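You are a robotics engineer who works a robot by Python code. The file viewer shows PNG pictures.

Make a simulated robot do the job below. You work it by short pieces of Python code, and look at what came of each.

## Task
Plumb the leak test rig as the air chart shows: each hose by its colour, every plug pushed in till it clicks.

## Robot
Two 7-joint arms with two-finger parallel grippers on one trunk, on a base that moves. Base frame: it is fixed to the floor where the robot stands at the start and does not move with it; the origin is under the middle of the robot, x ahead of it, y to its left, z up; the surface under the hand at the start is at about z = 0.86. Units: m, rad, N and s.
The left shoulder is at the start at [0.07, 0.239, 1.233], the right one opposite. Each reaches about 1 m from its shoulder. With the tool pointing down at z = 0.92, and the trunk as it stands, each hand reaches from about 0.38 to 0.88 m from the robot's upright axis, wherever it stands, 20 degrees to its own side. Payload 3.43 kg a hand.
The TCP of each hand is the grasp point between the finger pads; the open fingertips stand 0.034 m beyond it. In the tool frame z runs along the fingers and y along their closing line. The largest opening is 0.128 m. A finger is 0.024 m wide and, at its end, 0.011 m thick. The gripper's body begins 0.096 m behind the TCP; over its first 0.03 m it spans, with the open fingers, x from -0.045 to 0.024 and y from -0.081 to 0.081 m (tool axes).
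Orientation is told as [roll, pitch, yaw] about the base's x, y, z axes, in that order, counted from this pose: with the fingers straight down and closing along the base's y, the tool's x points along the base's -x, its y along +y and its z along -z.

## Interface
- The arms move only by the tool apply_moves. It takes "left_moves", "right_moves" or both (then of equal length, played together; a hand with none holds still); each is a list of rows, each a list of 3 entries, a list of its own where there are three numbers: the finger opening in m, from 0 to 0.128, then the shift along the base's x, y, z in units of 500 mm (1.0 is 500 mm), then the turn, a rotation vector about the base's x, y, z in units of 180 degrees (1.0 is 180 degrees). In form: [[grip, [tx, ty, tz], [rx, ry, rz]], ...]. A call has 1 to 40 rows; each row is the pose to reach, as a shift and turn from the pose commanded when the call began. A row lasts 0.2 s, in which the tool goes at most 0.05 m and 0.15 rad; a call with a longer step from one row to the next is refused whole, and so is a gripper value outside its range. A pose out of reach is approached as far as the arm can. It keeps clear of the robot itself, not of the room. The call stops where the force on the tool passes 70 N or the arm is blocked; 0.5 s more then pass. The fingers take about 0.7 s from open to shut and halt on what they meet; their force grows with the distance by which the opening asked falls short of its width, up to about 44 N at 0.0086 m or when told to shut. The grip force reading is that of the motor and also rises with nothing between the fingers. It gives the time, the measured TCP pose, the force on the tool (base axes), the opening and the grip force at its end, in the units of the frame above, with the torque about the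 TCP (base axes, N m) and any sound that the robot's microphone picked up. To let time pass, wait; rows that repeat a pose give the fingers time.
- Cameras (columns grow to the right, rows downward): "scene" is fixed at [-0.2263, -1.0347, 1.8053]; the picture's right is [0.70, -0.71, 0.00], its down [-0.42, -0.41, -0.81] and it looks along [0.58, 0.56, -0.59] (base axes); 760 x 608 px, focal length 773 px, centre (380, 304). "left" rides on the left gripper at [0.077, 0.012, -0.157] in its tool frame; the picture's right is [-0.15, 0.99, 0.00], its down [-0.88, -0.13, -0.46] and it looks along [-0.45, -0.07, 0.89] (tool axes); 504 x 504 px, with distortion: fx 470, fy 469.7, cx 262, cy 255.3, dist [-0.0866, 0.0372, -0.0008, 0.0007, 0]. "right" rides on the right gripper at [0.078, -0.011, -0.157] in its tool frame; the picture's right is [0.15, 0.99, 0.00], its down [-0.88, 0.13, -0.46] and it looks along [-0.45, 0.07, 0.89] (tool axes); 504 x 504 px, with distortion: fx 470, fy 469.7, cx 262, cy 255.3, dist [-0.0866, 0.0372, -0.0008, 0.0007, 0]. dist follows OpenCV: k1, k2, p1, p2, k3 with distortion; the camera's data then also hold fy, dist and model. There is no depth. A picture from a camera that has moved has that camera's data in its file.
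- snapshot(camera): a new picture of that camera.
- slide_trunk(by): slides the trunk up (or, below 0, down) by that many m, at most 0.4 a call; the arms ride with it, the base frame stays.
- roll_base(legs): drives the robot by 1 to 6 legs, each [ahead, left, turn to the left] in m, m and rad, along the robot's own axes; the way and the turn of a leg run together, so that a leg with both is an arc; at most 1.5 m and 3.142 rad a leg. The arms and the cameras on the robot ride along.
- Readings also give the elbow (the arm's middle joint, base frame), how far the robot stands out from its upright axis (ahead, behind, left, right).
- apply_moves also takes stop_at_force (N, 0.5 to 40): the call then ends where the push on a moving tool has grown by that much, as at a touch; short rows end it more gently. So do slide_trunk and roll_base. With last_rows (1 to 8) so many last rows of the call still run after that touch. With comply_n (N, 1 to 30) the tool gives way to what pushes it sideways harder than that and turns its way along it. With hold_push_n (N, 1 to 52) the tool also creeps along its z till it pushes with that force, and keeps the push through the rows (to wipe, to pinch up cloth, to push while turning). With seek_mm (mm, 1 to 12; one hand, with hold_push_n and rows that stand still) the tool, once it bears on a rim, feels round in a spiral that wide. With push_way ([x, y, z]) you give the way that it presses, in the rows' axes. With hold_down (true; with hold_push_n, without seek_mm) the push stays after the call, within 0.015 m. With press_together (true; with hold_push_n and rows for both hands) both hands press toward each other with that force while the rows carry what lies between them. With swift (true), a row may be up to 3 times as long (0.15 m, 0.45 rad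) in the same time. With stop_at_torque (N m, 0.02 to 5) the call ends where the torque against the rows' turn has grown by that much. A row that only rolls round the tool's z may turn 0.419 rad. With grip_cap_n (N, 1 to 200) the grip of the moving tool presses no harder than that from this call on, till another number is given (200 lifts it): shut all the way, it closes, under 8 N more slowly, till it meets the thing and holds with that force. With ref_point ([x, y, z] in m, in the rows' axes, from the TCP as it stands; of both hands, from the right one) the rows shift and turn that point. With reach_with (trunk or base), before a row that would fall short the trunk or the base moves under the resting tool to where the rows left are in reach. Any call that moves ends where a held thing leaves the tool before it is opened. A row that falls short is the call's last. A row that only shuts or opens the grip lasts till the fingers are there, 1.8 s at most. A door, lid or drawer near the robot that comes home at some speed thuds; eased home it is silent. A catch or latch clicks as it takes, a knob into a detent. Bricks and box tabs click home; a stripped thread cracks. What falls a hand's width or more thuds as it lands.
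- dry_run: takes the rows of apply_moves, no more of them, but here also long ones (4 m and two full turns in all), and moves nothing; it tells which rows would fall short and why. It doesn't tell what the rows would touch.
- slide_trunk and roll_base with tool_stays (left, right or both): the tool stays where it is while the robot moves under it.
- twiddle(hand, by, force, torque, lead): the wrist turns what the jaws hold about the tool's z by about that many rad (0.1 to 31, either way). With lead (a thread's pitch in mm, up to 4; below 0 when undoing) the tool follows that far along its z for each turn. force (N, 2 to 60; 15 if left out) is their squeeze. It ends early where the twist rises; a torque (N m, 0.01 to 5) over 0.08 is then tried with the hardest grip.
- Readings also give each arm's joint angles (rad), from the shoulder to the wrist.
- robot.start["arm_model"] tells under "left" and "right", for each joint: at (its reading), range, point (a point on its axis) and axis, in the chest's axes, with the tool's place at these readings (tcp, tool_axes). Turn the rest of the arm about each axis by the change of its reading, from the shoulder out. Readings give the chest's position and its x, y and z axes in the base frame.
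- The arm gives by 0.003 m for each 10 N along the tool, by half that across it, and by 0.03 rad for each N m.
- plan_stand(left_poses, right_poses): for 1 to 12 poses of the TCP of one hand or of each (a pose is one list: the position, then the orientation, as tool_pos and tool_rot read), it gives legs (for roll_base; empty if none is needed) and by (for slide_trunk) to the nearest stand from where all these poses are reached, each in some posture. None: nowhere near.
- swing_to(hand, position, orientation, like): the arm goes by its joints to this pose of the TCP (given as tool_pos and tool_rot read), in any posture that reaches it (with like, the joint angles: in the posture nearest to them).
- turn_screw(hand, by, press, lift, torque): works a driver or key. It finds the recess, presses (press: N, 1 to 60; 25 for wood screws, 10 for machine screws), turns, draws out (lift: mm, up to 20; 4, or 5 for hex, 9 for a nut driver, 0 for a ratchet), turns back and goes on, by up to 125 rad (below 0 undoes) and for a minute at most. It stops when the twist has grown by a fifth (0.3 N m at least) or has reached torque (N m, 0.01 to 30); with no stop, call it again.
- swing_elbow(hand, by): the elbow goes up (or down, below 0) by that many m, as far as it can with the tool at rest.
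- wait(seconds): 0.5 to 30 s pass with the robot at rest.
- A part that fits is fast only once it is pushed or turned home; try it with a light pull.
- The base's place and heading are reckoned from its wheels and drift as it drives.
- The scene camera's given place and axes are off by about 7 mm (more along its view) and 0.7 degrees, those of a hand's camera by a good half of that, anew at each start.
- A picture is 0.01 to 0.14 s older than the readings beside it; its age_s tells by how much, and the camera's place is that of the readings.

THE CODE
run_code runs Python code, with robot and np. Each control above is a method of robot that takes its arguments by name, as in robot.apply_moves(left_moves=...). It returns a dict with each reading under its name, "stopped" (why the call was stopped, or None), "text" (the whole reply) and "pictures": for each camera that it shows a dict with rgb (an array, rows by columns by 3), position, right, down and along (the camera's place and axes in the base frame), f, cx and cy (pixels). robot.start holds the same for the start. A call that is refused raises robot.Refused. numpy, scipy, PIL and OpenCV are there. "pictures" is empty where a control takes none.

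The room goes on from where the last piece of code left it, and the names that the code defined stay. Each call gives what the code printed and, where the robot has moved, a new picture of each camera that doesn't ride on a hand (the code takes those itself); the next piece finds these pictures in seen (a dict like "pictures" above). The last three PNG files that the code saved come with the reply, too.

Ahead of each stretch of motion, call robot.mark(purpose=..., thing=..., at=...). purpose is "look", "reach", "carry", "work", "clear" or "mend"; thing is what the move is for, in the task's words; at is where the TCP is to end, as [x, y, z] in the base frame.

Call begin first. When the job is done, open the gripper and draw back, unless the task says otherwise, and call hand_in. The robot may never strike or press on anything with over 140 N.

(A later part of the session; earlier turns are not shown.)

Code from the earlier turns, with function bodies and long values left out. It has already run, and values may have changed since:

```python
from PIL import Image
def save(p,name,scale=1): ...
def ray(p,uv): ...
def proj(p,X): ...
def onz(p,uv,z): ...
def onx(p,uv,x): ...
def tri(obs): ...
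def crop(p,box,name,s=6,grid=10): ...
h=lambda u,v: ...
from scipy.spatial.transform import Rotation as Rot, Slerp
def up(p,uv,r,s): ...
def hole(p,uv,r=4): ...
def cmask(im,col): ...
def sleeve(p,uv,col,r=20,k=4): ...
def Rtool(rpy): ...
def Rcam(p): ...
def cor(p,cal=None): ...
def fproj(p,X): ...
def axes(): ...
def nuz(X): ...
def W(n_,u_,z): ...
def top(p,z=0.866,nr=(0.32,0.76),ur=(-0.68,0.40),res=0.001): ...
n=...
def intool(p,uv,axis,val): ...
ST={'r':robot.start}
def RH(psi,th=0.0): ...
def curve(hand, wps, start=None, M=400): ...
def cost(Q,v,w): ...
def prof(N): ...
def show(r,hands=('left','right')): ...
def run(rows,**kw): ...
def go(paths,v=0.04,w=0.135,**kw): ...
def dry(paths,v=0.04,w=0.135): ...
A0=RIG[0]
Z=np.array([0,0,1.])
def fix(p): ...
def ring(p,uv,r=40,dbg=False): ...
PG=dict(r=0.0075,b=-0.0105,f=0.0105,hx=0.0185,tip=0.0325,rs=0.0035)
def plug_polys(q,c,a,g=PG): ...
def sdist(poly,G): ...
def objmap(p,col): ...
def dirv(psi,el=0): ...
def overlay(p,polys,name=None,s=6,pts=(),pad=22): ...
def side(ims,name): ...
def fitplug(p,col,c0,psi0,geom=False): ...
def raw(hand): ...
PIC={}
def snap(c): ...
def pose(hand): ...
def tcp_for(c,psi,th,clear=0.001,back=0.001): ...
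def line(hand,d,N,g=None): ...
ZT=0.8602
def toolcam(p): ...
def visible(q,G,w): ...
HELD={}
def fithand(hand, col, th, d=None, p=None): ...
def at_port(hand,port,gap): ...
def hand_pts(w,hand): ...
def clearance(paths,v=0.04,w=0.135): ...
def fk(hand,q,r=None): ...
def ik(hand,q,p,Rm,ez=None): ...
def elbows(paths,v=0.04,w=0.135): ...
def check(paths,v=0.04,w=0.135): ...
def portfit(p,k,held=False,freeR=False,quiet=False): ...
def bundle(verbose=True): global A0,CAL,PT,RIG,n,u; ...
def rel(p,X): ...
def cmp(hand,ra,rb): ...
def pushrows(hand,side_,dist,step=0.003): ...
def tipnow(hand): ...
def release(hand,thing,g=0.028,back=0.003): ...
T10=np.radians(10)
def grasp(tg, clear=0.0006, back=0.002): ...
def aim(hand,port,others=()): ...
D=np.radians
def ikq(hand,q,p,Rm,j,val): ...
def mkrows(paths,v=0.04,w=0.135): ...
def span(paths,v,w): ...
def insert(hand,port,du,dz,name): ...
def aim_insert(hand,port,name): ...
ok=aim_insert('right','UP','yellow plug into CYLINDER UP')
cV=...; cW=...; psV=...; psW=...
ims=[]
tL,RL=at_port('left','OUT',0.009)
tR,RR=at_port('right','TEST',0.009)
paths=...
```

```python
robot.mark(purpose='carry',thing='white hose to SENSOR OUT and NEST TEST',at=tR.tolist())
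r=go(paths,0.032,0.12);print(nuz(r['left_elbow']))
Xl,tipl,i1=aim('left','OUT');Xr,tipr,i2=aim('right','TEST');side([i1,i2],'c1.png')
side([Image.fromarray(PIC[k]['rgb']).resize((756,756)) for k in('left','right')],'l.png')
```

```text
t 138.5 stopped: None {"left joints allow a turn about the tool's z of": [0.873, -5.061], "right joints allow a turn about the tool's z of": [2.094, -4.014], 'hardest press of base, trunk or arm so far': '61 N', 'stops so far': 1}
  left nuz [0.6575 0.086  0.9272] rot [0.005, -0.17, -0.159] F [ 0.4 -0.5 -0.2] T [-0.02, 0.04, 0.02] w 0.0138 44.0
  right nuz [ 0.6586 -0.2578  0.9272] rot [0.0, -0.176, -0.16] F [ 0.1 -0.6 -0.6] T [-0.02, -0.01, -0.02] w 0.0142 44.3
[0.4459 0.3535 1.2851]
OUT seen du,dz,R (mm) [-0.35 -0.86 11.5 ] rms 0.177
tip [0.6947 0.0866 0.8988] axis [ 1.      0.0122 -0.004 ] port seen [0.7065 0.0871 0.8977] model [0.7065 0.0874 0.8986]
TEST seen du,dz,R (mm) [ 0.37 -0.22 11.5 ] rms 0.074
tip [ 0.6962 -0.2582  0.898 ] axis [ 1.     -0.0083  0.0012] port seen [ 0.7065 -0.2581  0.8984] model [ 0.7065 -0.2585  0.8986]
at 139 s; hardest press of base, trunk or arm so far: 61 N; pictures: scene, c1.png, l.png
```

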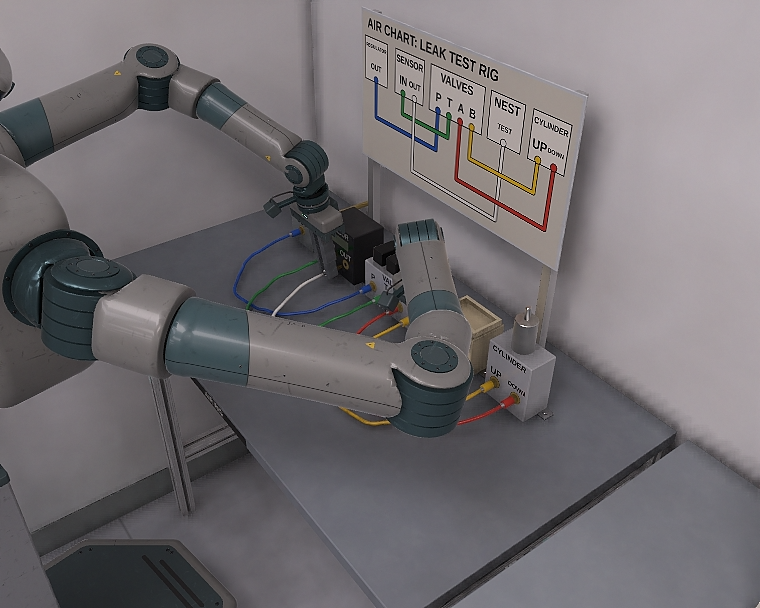

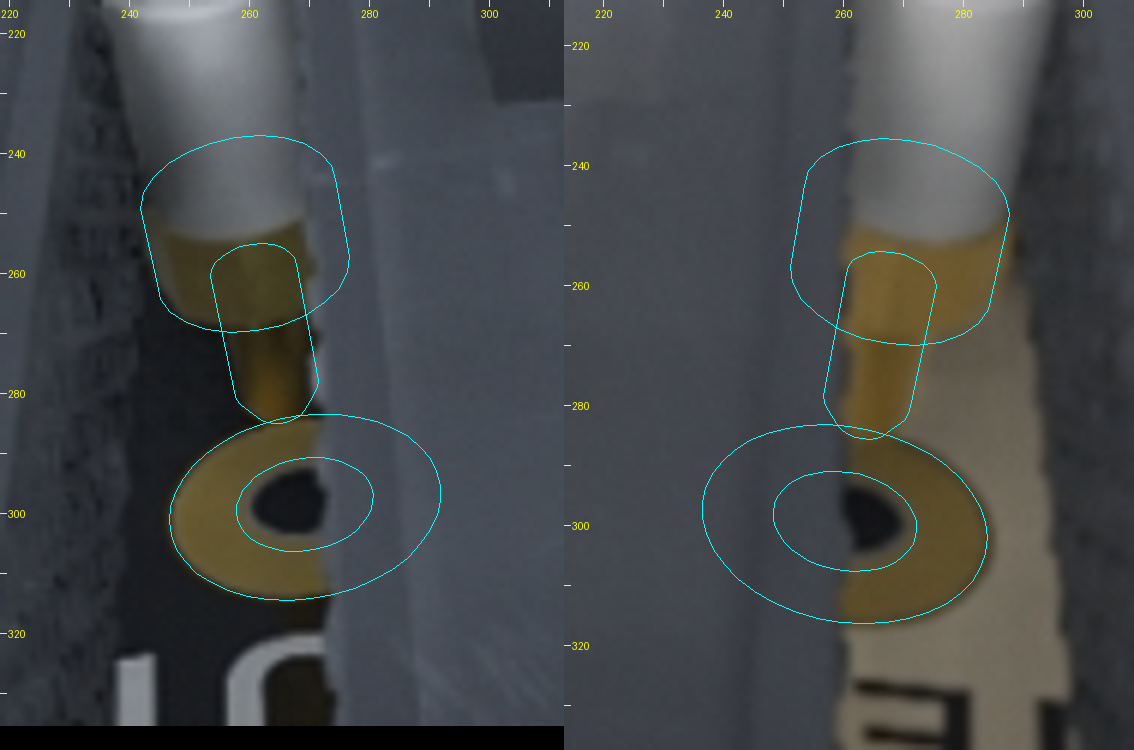

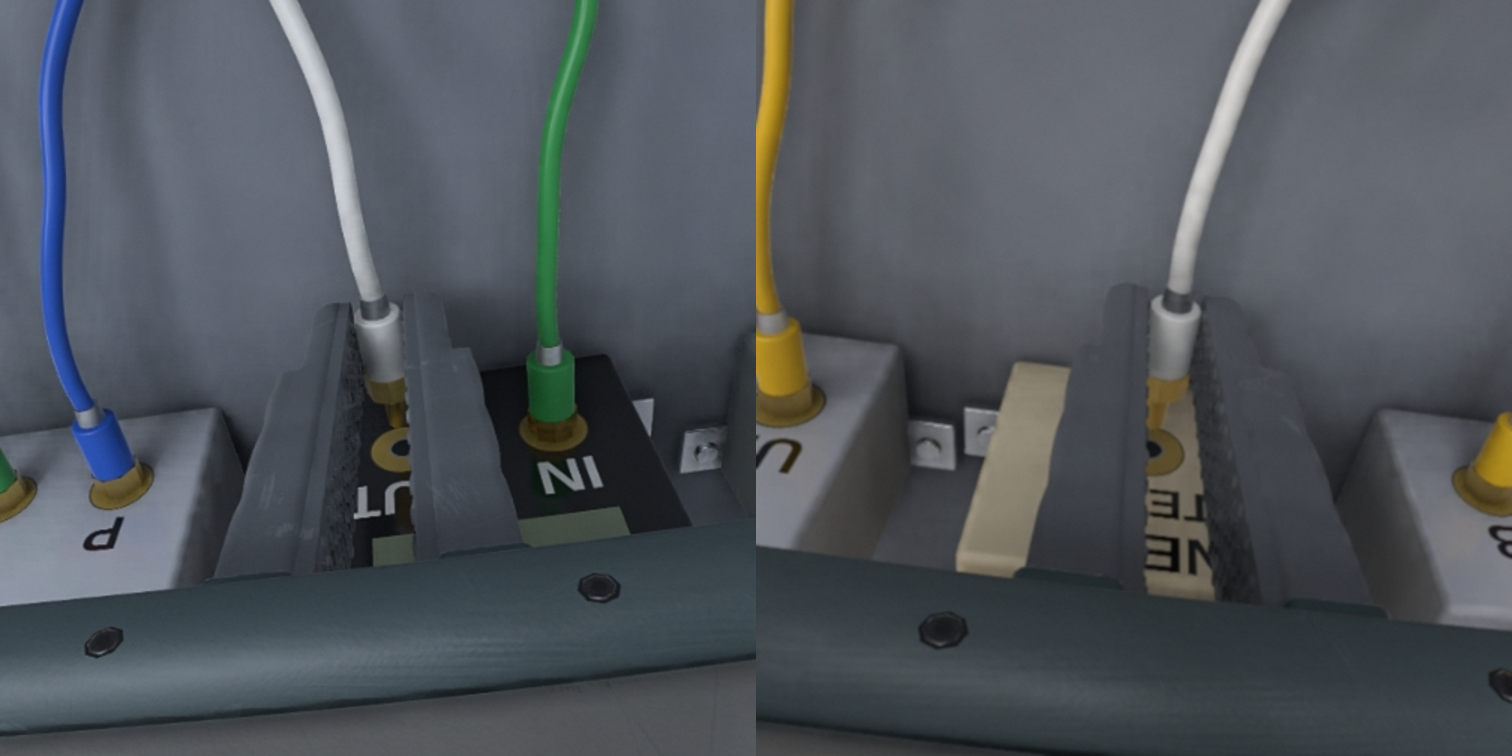

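```python
ok=aim_insert('left','OUT','white plug into SENSOR OUT');print(ok)
Image.open('c1.png').save('c2.png')
if ok:
    release('left','white plug in SENSOR OUT',0.028)
    ok=aim_insert('right','TEST','white plug into NEST TEST');print(ok)
```

```text
OUT seen du,dz,R (mm) [-0.34 -0.87 11.5 ] rms 0.178
tip [0.6947 0.0866 0.8988] axis [ 1.      0.0122 -0.004 ] port seen [0.7065 0.0871 0.8977] model [0.7065 0.0874 0.8986]
t 141.8 stopped: None {"left joints allow a turn about the tool's z of": [0.873, -5.236], 'heard': 'snap', 'hardest press of base, trunk or arm so far': '61 N', 'stops so far': 1}
  left nuz [0.6837 0.086  0.9273] rot [0.008, -0.153, -0.16] F [-20.5   1.1   6.5] T [0.1, 0.42, 0.0] w 0.0138 44.3
tip [0.7206 0.0868 0.8982] heard snap
t 142.8 stopped: None {"left joints allow a turn about the tool's z of": [0.873, -5.061], 'hardest press of base, trunk or arm so far': '61 N', 'stops so far': 1}
  left nuz [0.6826 0.0867 0.928 ] rot [0.001, -0.179, -0.162] F [ 6.5 -0.6  1.2] T [-0.05, -0.2, -0.04] w 0.0138 44.1
tip [0.7202 0.0874 0.8992] pull 6.474635973184715
True
t 143.7 stopped: None {"left joints allow a turn about the tool's z of": [0.873, -5.061], 'hardest press of base, trunk or arm so far': '61 N', 'stops so far': 1}
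  left nuz [0.6806 0.0873 0.9278] rot [0.002, -0.168, -0.16] F [-0.2 -0.   0.3] T [0.05, -0.02, -0.02] w 0.0281 0.0
TEST seen du,dz,R (mm) [-0.18 -0.32 11.5 ] rms 0.075
tip [ 0.6965 -0.2587  0.8978] axis [ 1.     -0.0094  0.0002] port seen [ 0.7065 -0.2587  0.8983] model [ 0.7065 -0.2585  0.8986]
t 146.7 stopped: None {"right joints allow a turn about the tool's z of": [2.094, -4.014], 'heard': 'snap', 'hardest press of base, trunk or arm so far': '61 N', 'stops so far': 1}
  right nuz [ 0.6838 -0.2577  0.9291] rot [-0.004, -0.158, -0.16] F [-14.7   0.1   2.1] T [0.03, 0.36, 0.04] w 0.0142 44.0
tip [ 0.7207 -0.259   0.899 ] heard snap
t 147.7 stopped: None {"right joints allow a turn about the tool's z of": [2.094, -4.014], 'hardest press of base, trunk or arm so far': '61 N', 'stops so far': 1}
  right nuz [ 0.6825 -0.2563  0.9279] rot [-0.004, -0.181, -0.16] F [ 7.5 -2.3 -0.8] T [-0.08, -0.2, 0.0] w 0.0142 44.2
tip [ 0.7206 -0.2577  0.8994] pull 7.468998021881679
True
at 148 s; hardest press of base, trunk or arm so far: 61 N; pictures: scene, c2.png, c1.png
```

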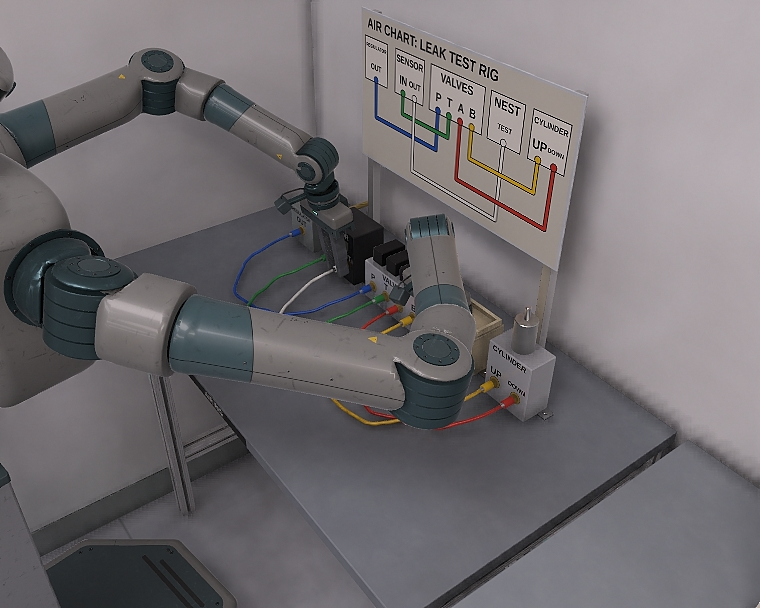

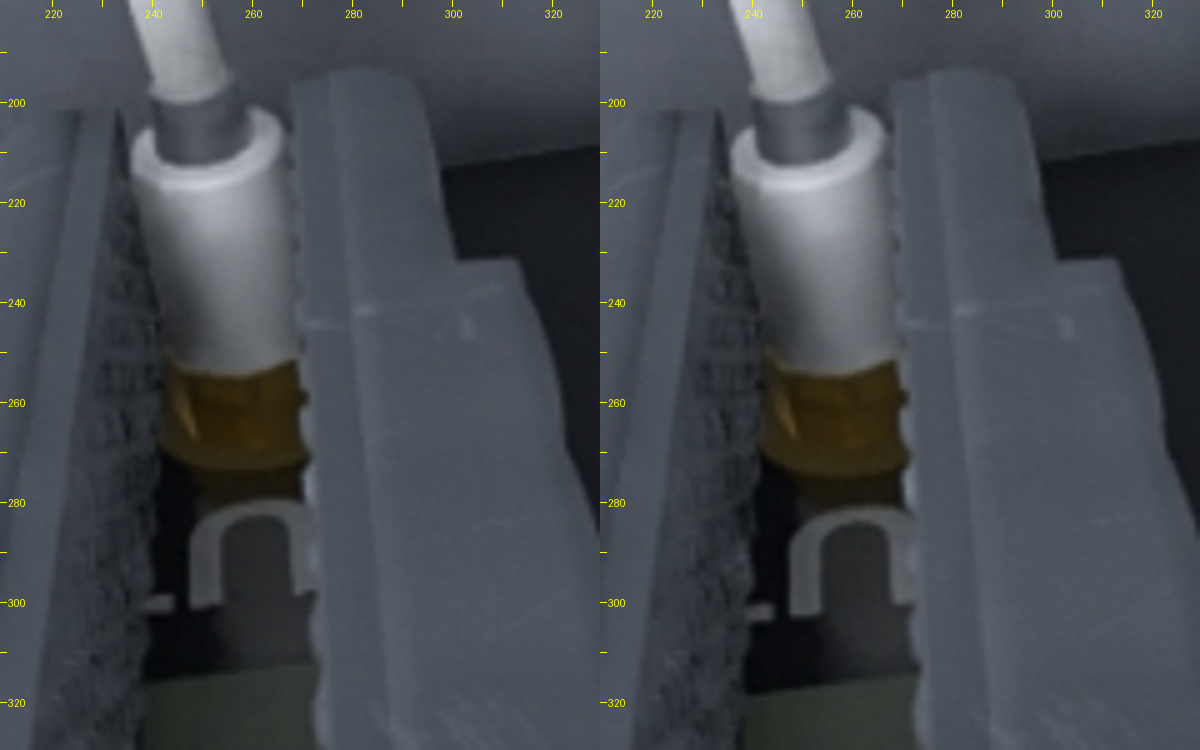

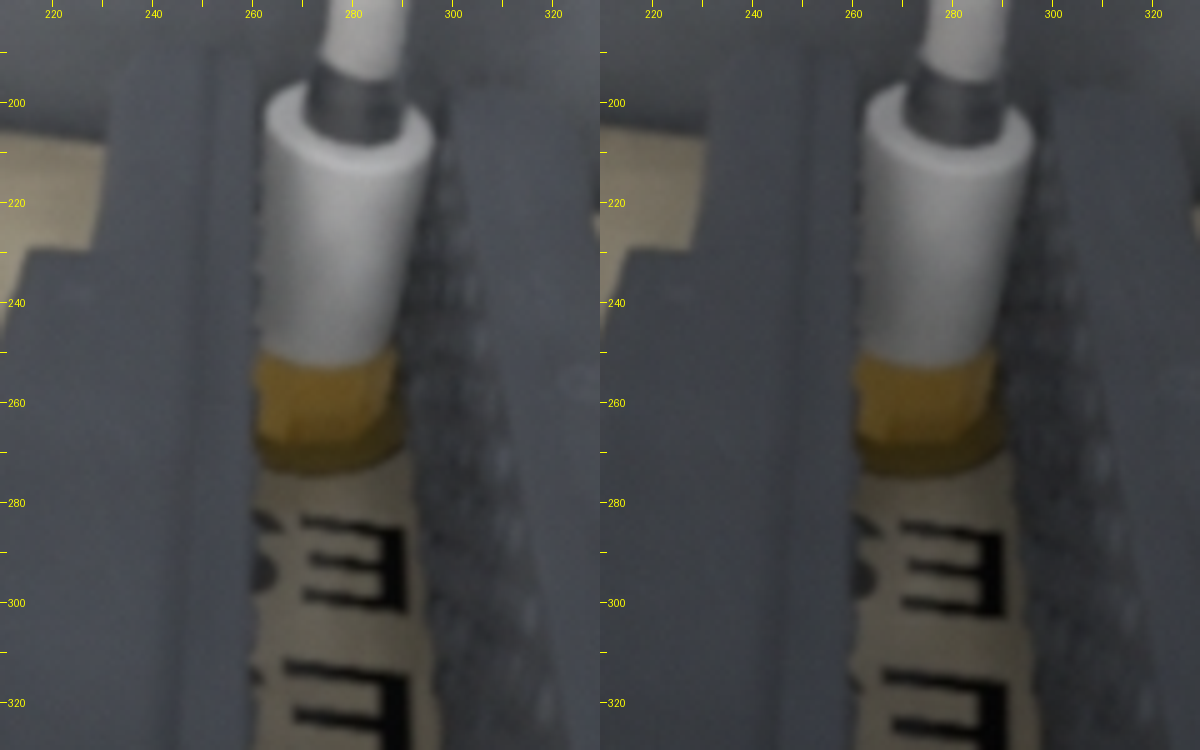

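```python
release('right','white plug in NEST TEST',0.028)
pl_,Rl_=pose('left');pr_,Rr_=pose('right')
el,er=W(0.57,0.06,1.13),W(0.56,-0.31,1.13)
paths={'left':[(pl_+0.10*Z-0.03*n,Rl_,0.03),(el,RH(A0,0.05),0.128)],'right':[(pr_+0.10*Z-0.03*n,Rr_,0.03),(er,RH(A0,0.05),0.128)]}
check(paths)
rows=mkrows(paths);q=np.array(ST['r']['left_joint angles']);p0,Rs=fk('left',q)[:2];mx=0
for g,t,rv in rows['left_moves']:
    q=ik('left',q,p0+np.array(t)*.5,Rot.from_rotvec(np.array(rv)*np.pi).as_matrix()@Rs);mx=max(mx,nuz(fk('left',q)[2][3])[1])
if mx<0.41 and 'every row' in robot.dry_run(**rows)['text']:
    robot.mark(purpose='clear',thing='leak test rig',at=er.tolist())
    r=go(paths);print(nuz(r['left_elbow']))
    for k in('left','right'): Image.fromarray(snap(k)['rgb'][::-1,::-1]).resize((1008,1008),Image.LANCZOS).save(k[0]+'.png')
    crop(snap('scene'),(220,180,570,450),'c1.png',4,0)
```

```text
t 148.7 stopped: None {"right joints allow a turn about the tool's z of": [2.094, -4.014], 'hardest press of base, trunk or arm so far': '61 N', 'stops so far': 1}
  right nuz [ 0.6823 -0.2583  0.928 ] rot [-0.004, -0.171, -0.155] F [0.1 0.3 0.3] T [-0.01, 0.01, 0.01] w 0.0283 0.1
left near {'sensor': (0.0101, 0)} lowest 0.8964
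right near {'nest': (0.0097, 0)} lowest 0.8977
hands apart 0.183
left elbow max u 0.364 (wall 0.467) min z 1.28 end [0.4053 0.3623 1.4106] q [ 2.02  0.2  -1.81  1.65 -1.19  1.39 -1.93] joint margin 0.54
right elbow max u -0.515 (wall 0.467) min z 1.17 end [ 0.3651 -0.5683  1.2482] q [ 1.59  1.16 -1.19  2.03  1.71 -1.9   1.06] joint margin 0.11
rows [10, 10] every row is in reach
t 151.1 stopped: None {"left joints allow a turn about the tool's z of": [1.047, -5.411], "right joints allow a turn about the tool's z of": [1.92, -4.014], 'hardest press of base, trunk or arm so far': '61 N', 'stops so far': 1}
  left nuz [0.5699 0.0591 1.1311] rot [-0.002, -0.052, -0.16] F [-0.6 -0.4  0.5] T [0.03, 0.0, 0.01] w 0.1279 0.1
  right nuz [ 0.56   -0.3088  1.1306] rot [0.003, -0.056, -0.156] F [-0.1 -1.2 -1. ] T [-0.03, -0.02, 0.0] w 0.1275 0.1
[0.403  0.3635 1.4049]
at 151 s; hardest press of base, trunk or arm so far: 61 N; pictures: scene, l.png, r.png, c1.png
```

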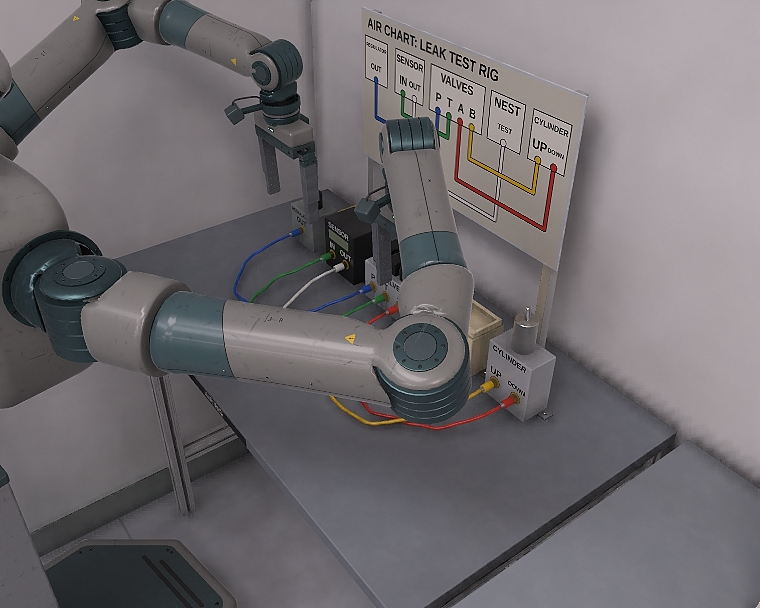

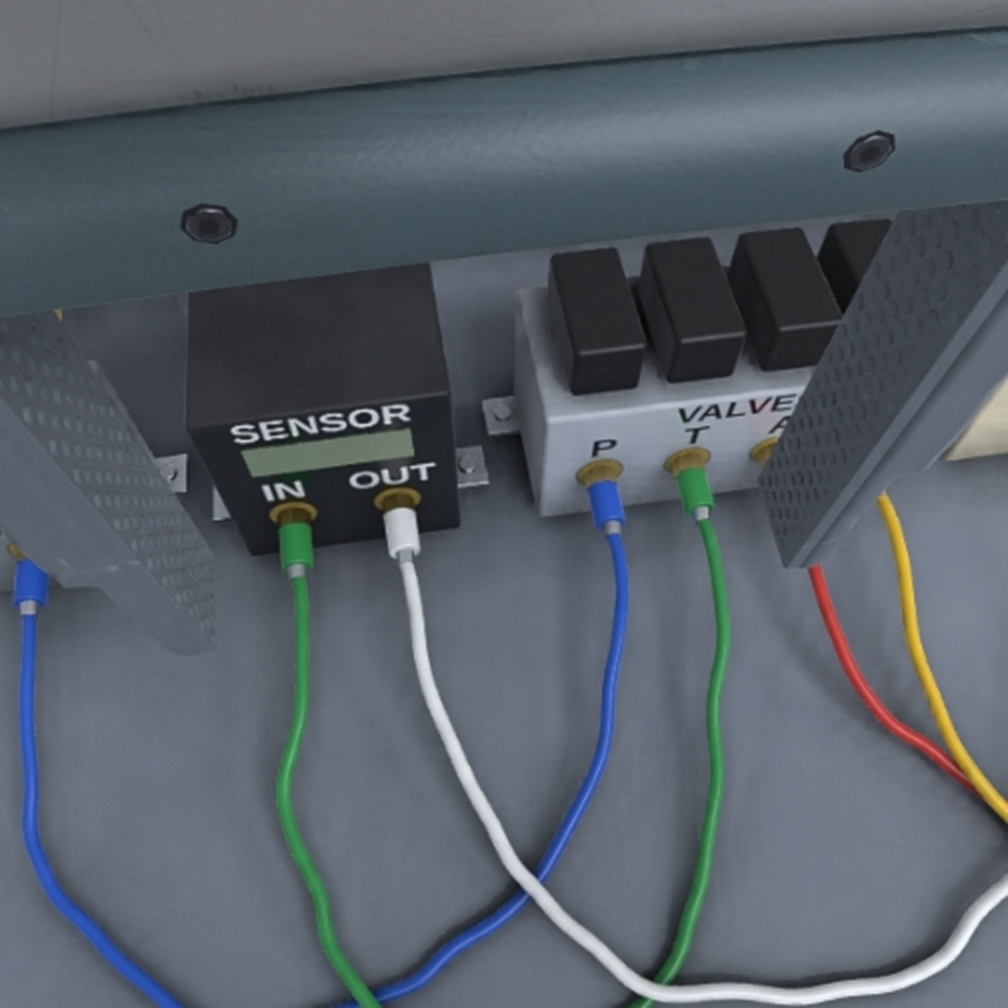

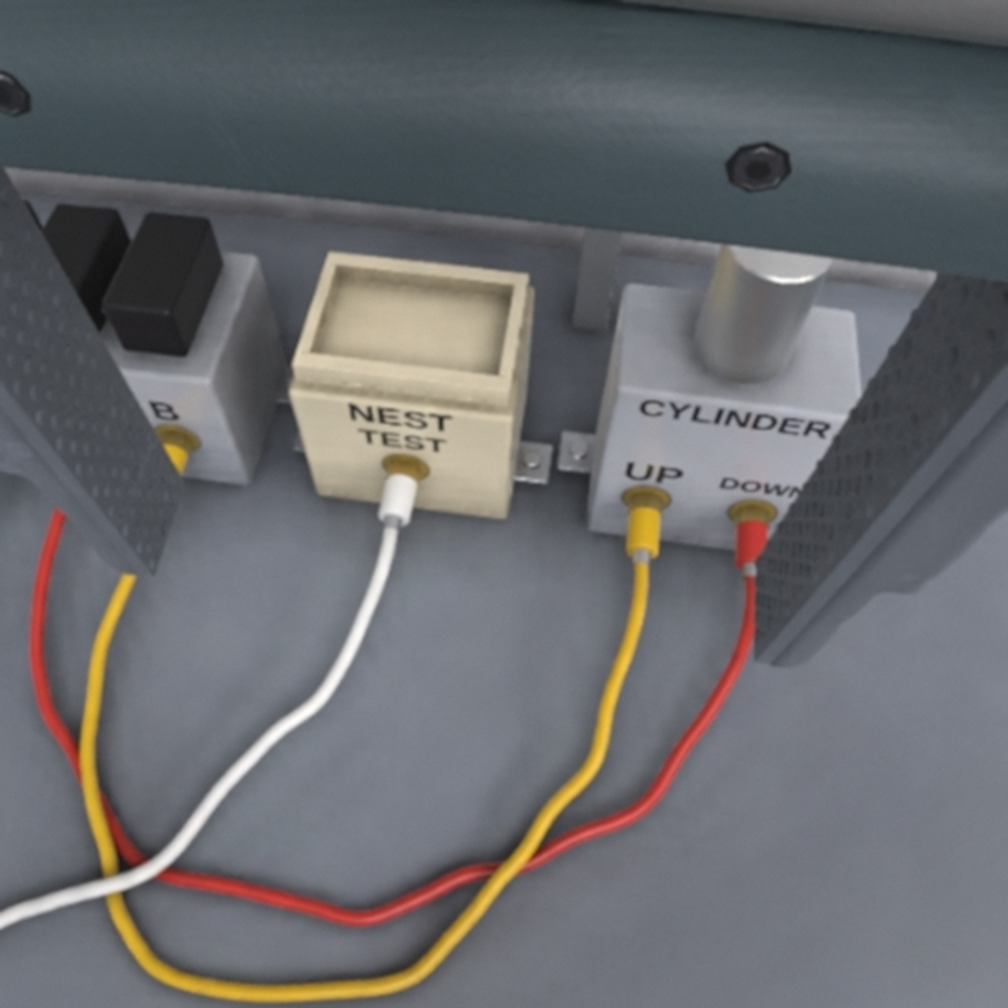

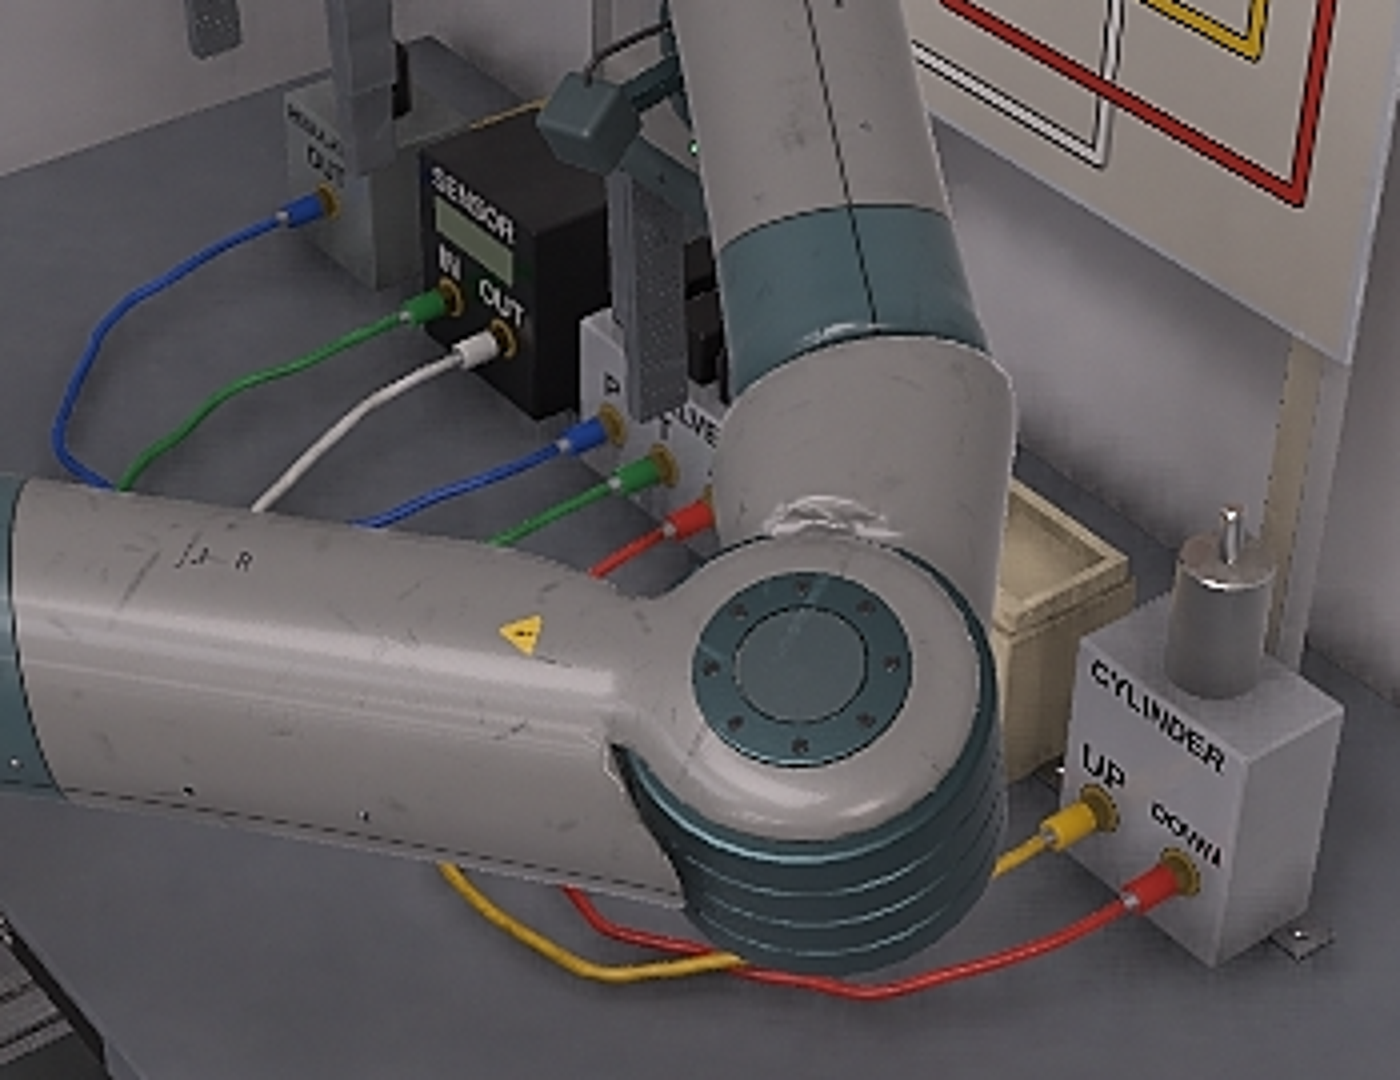

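Request:
hand_in()

```text
Handed in.
```

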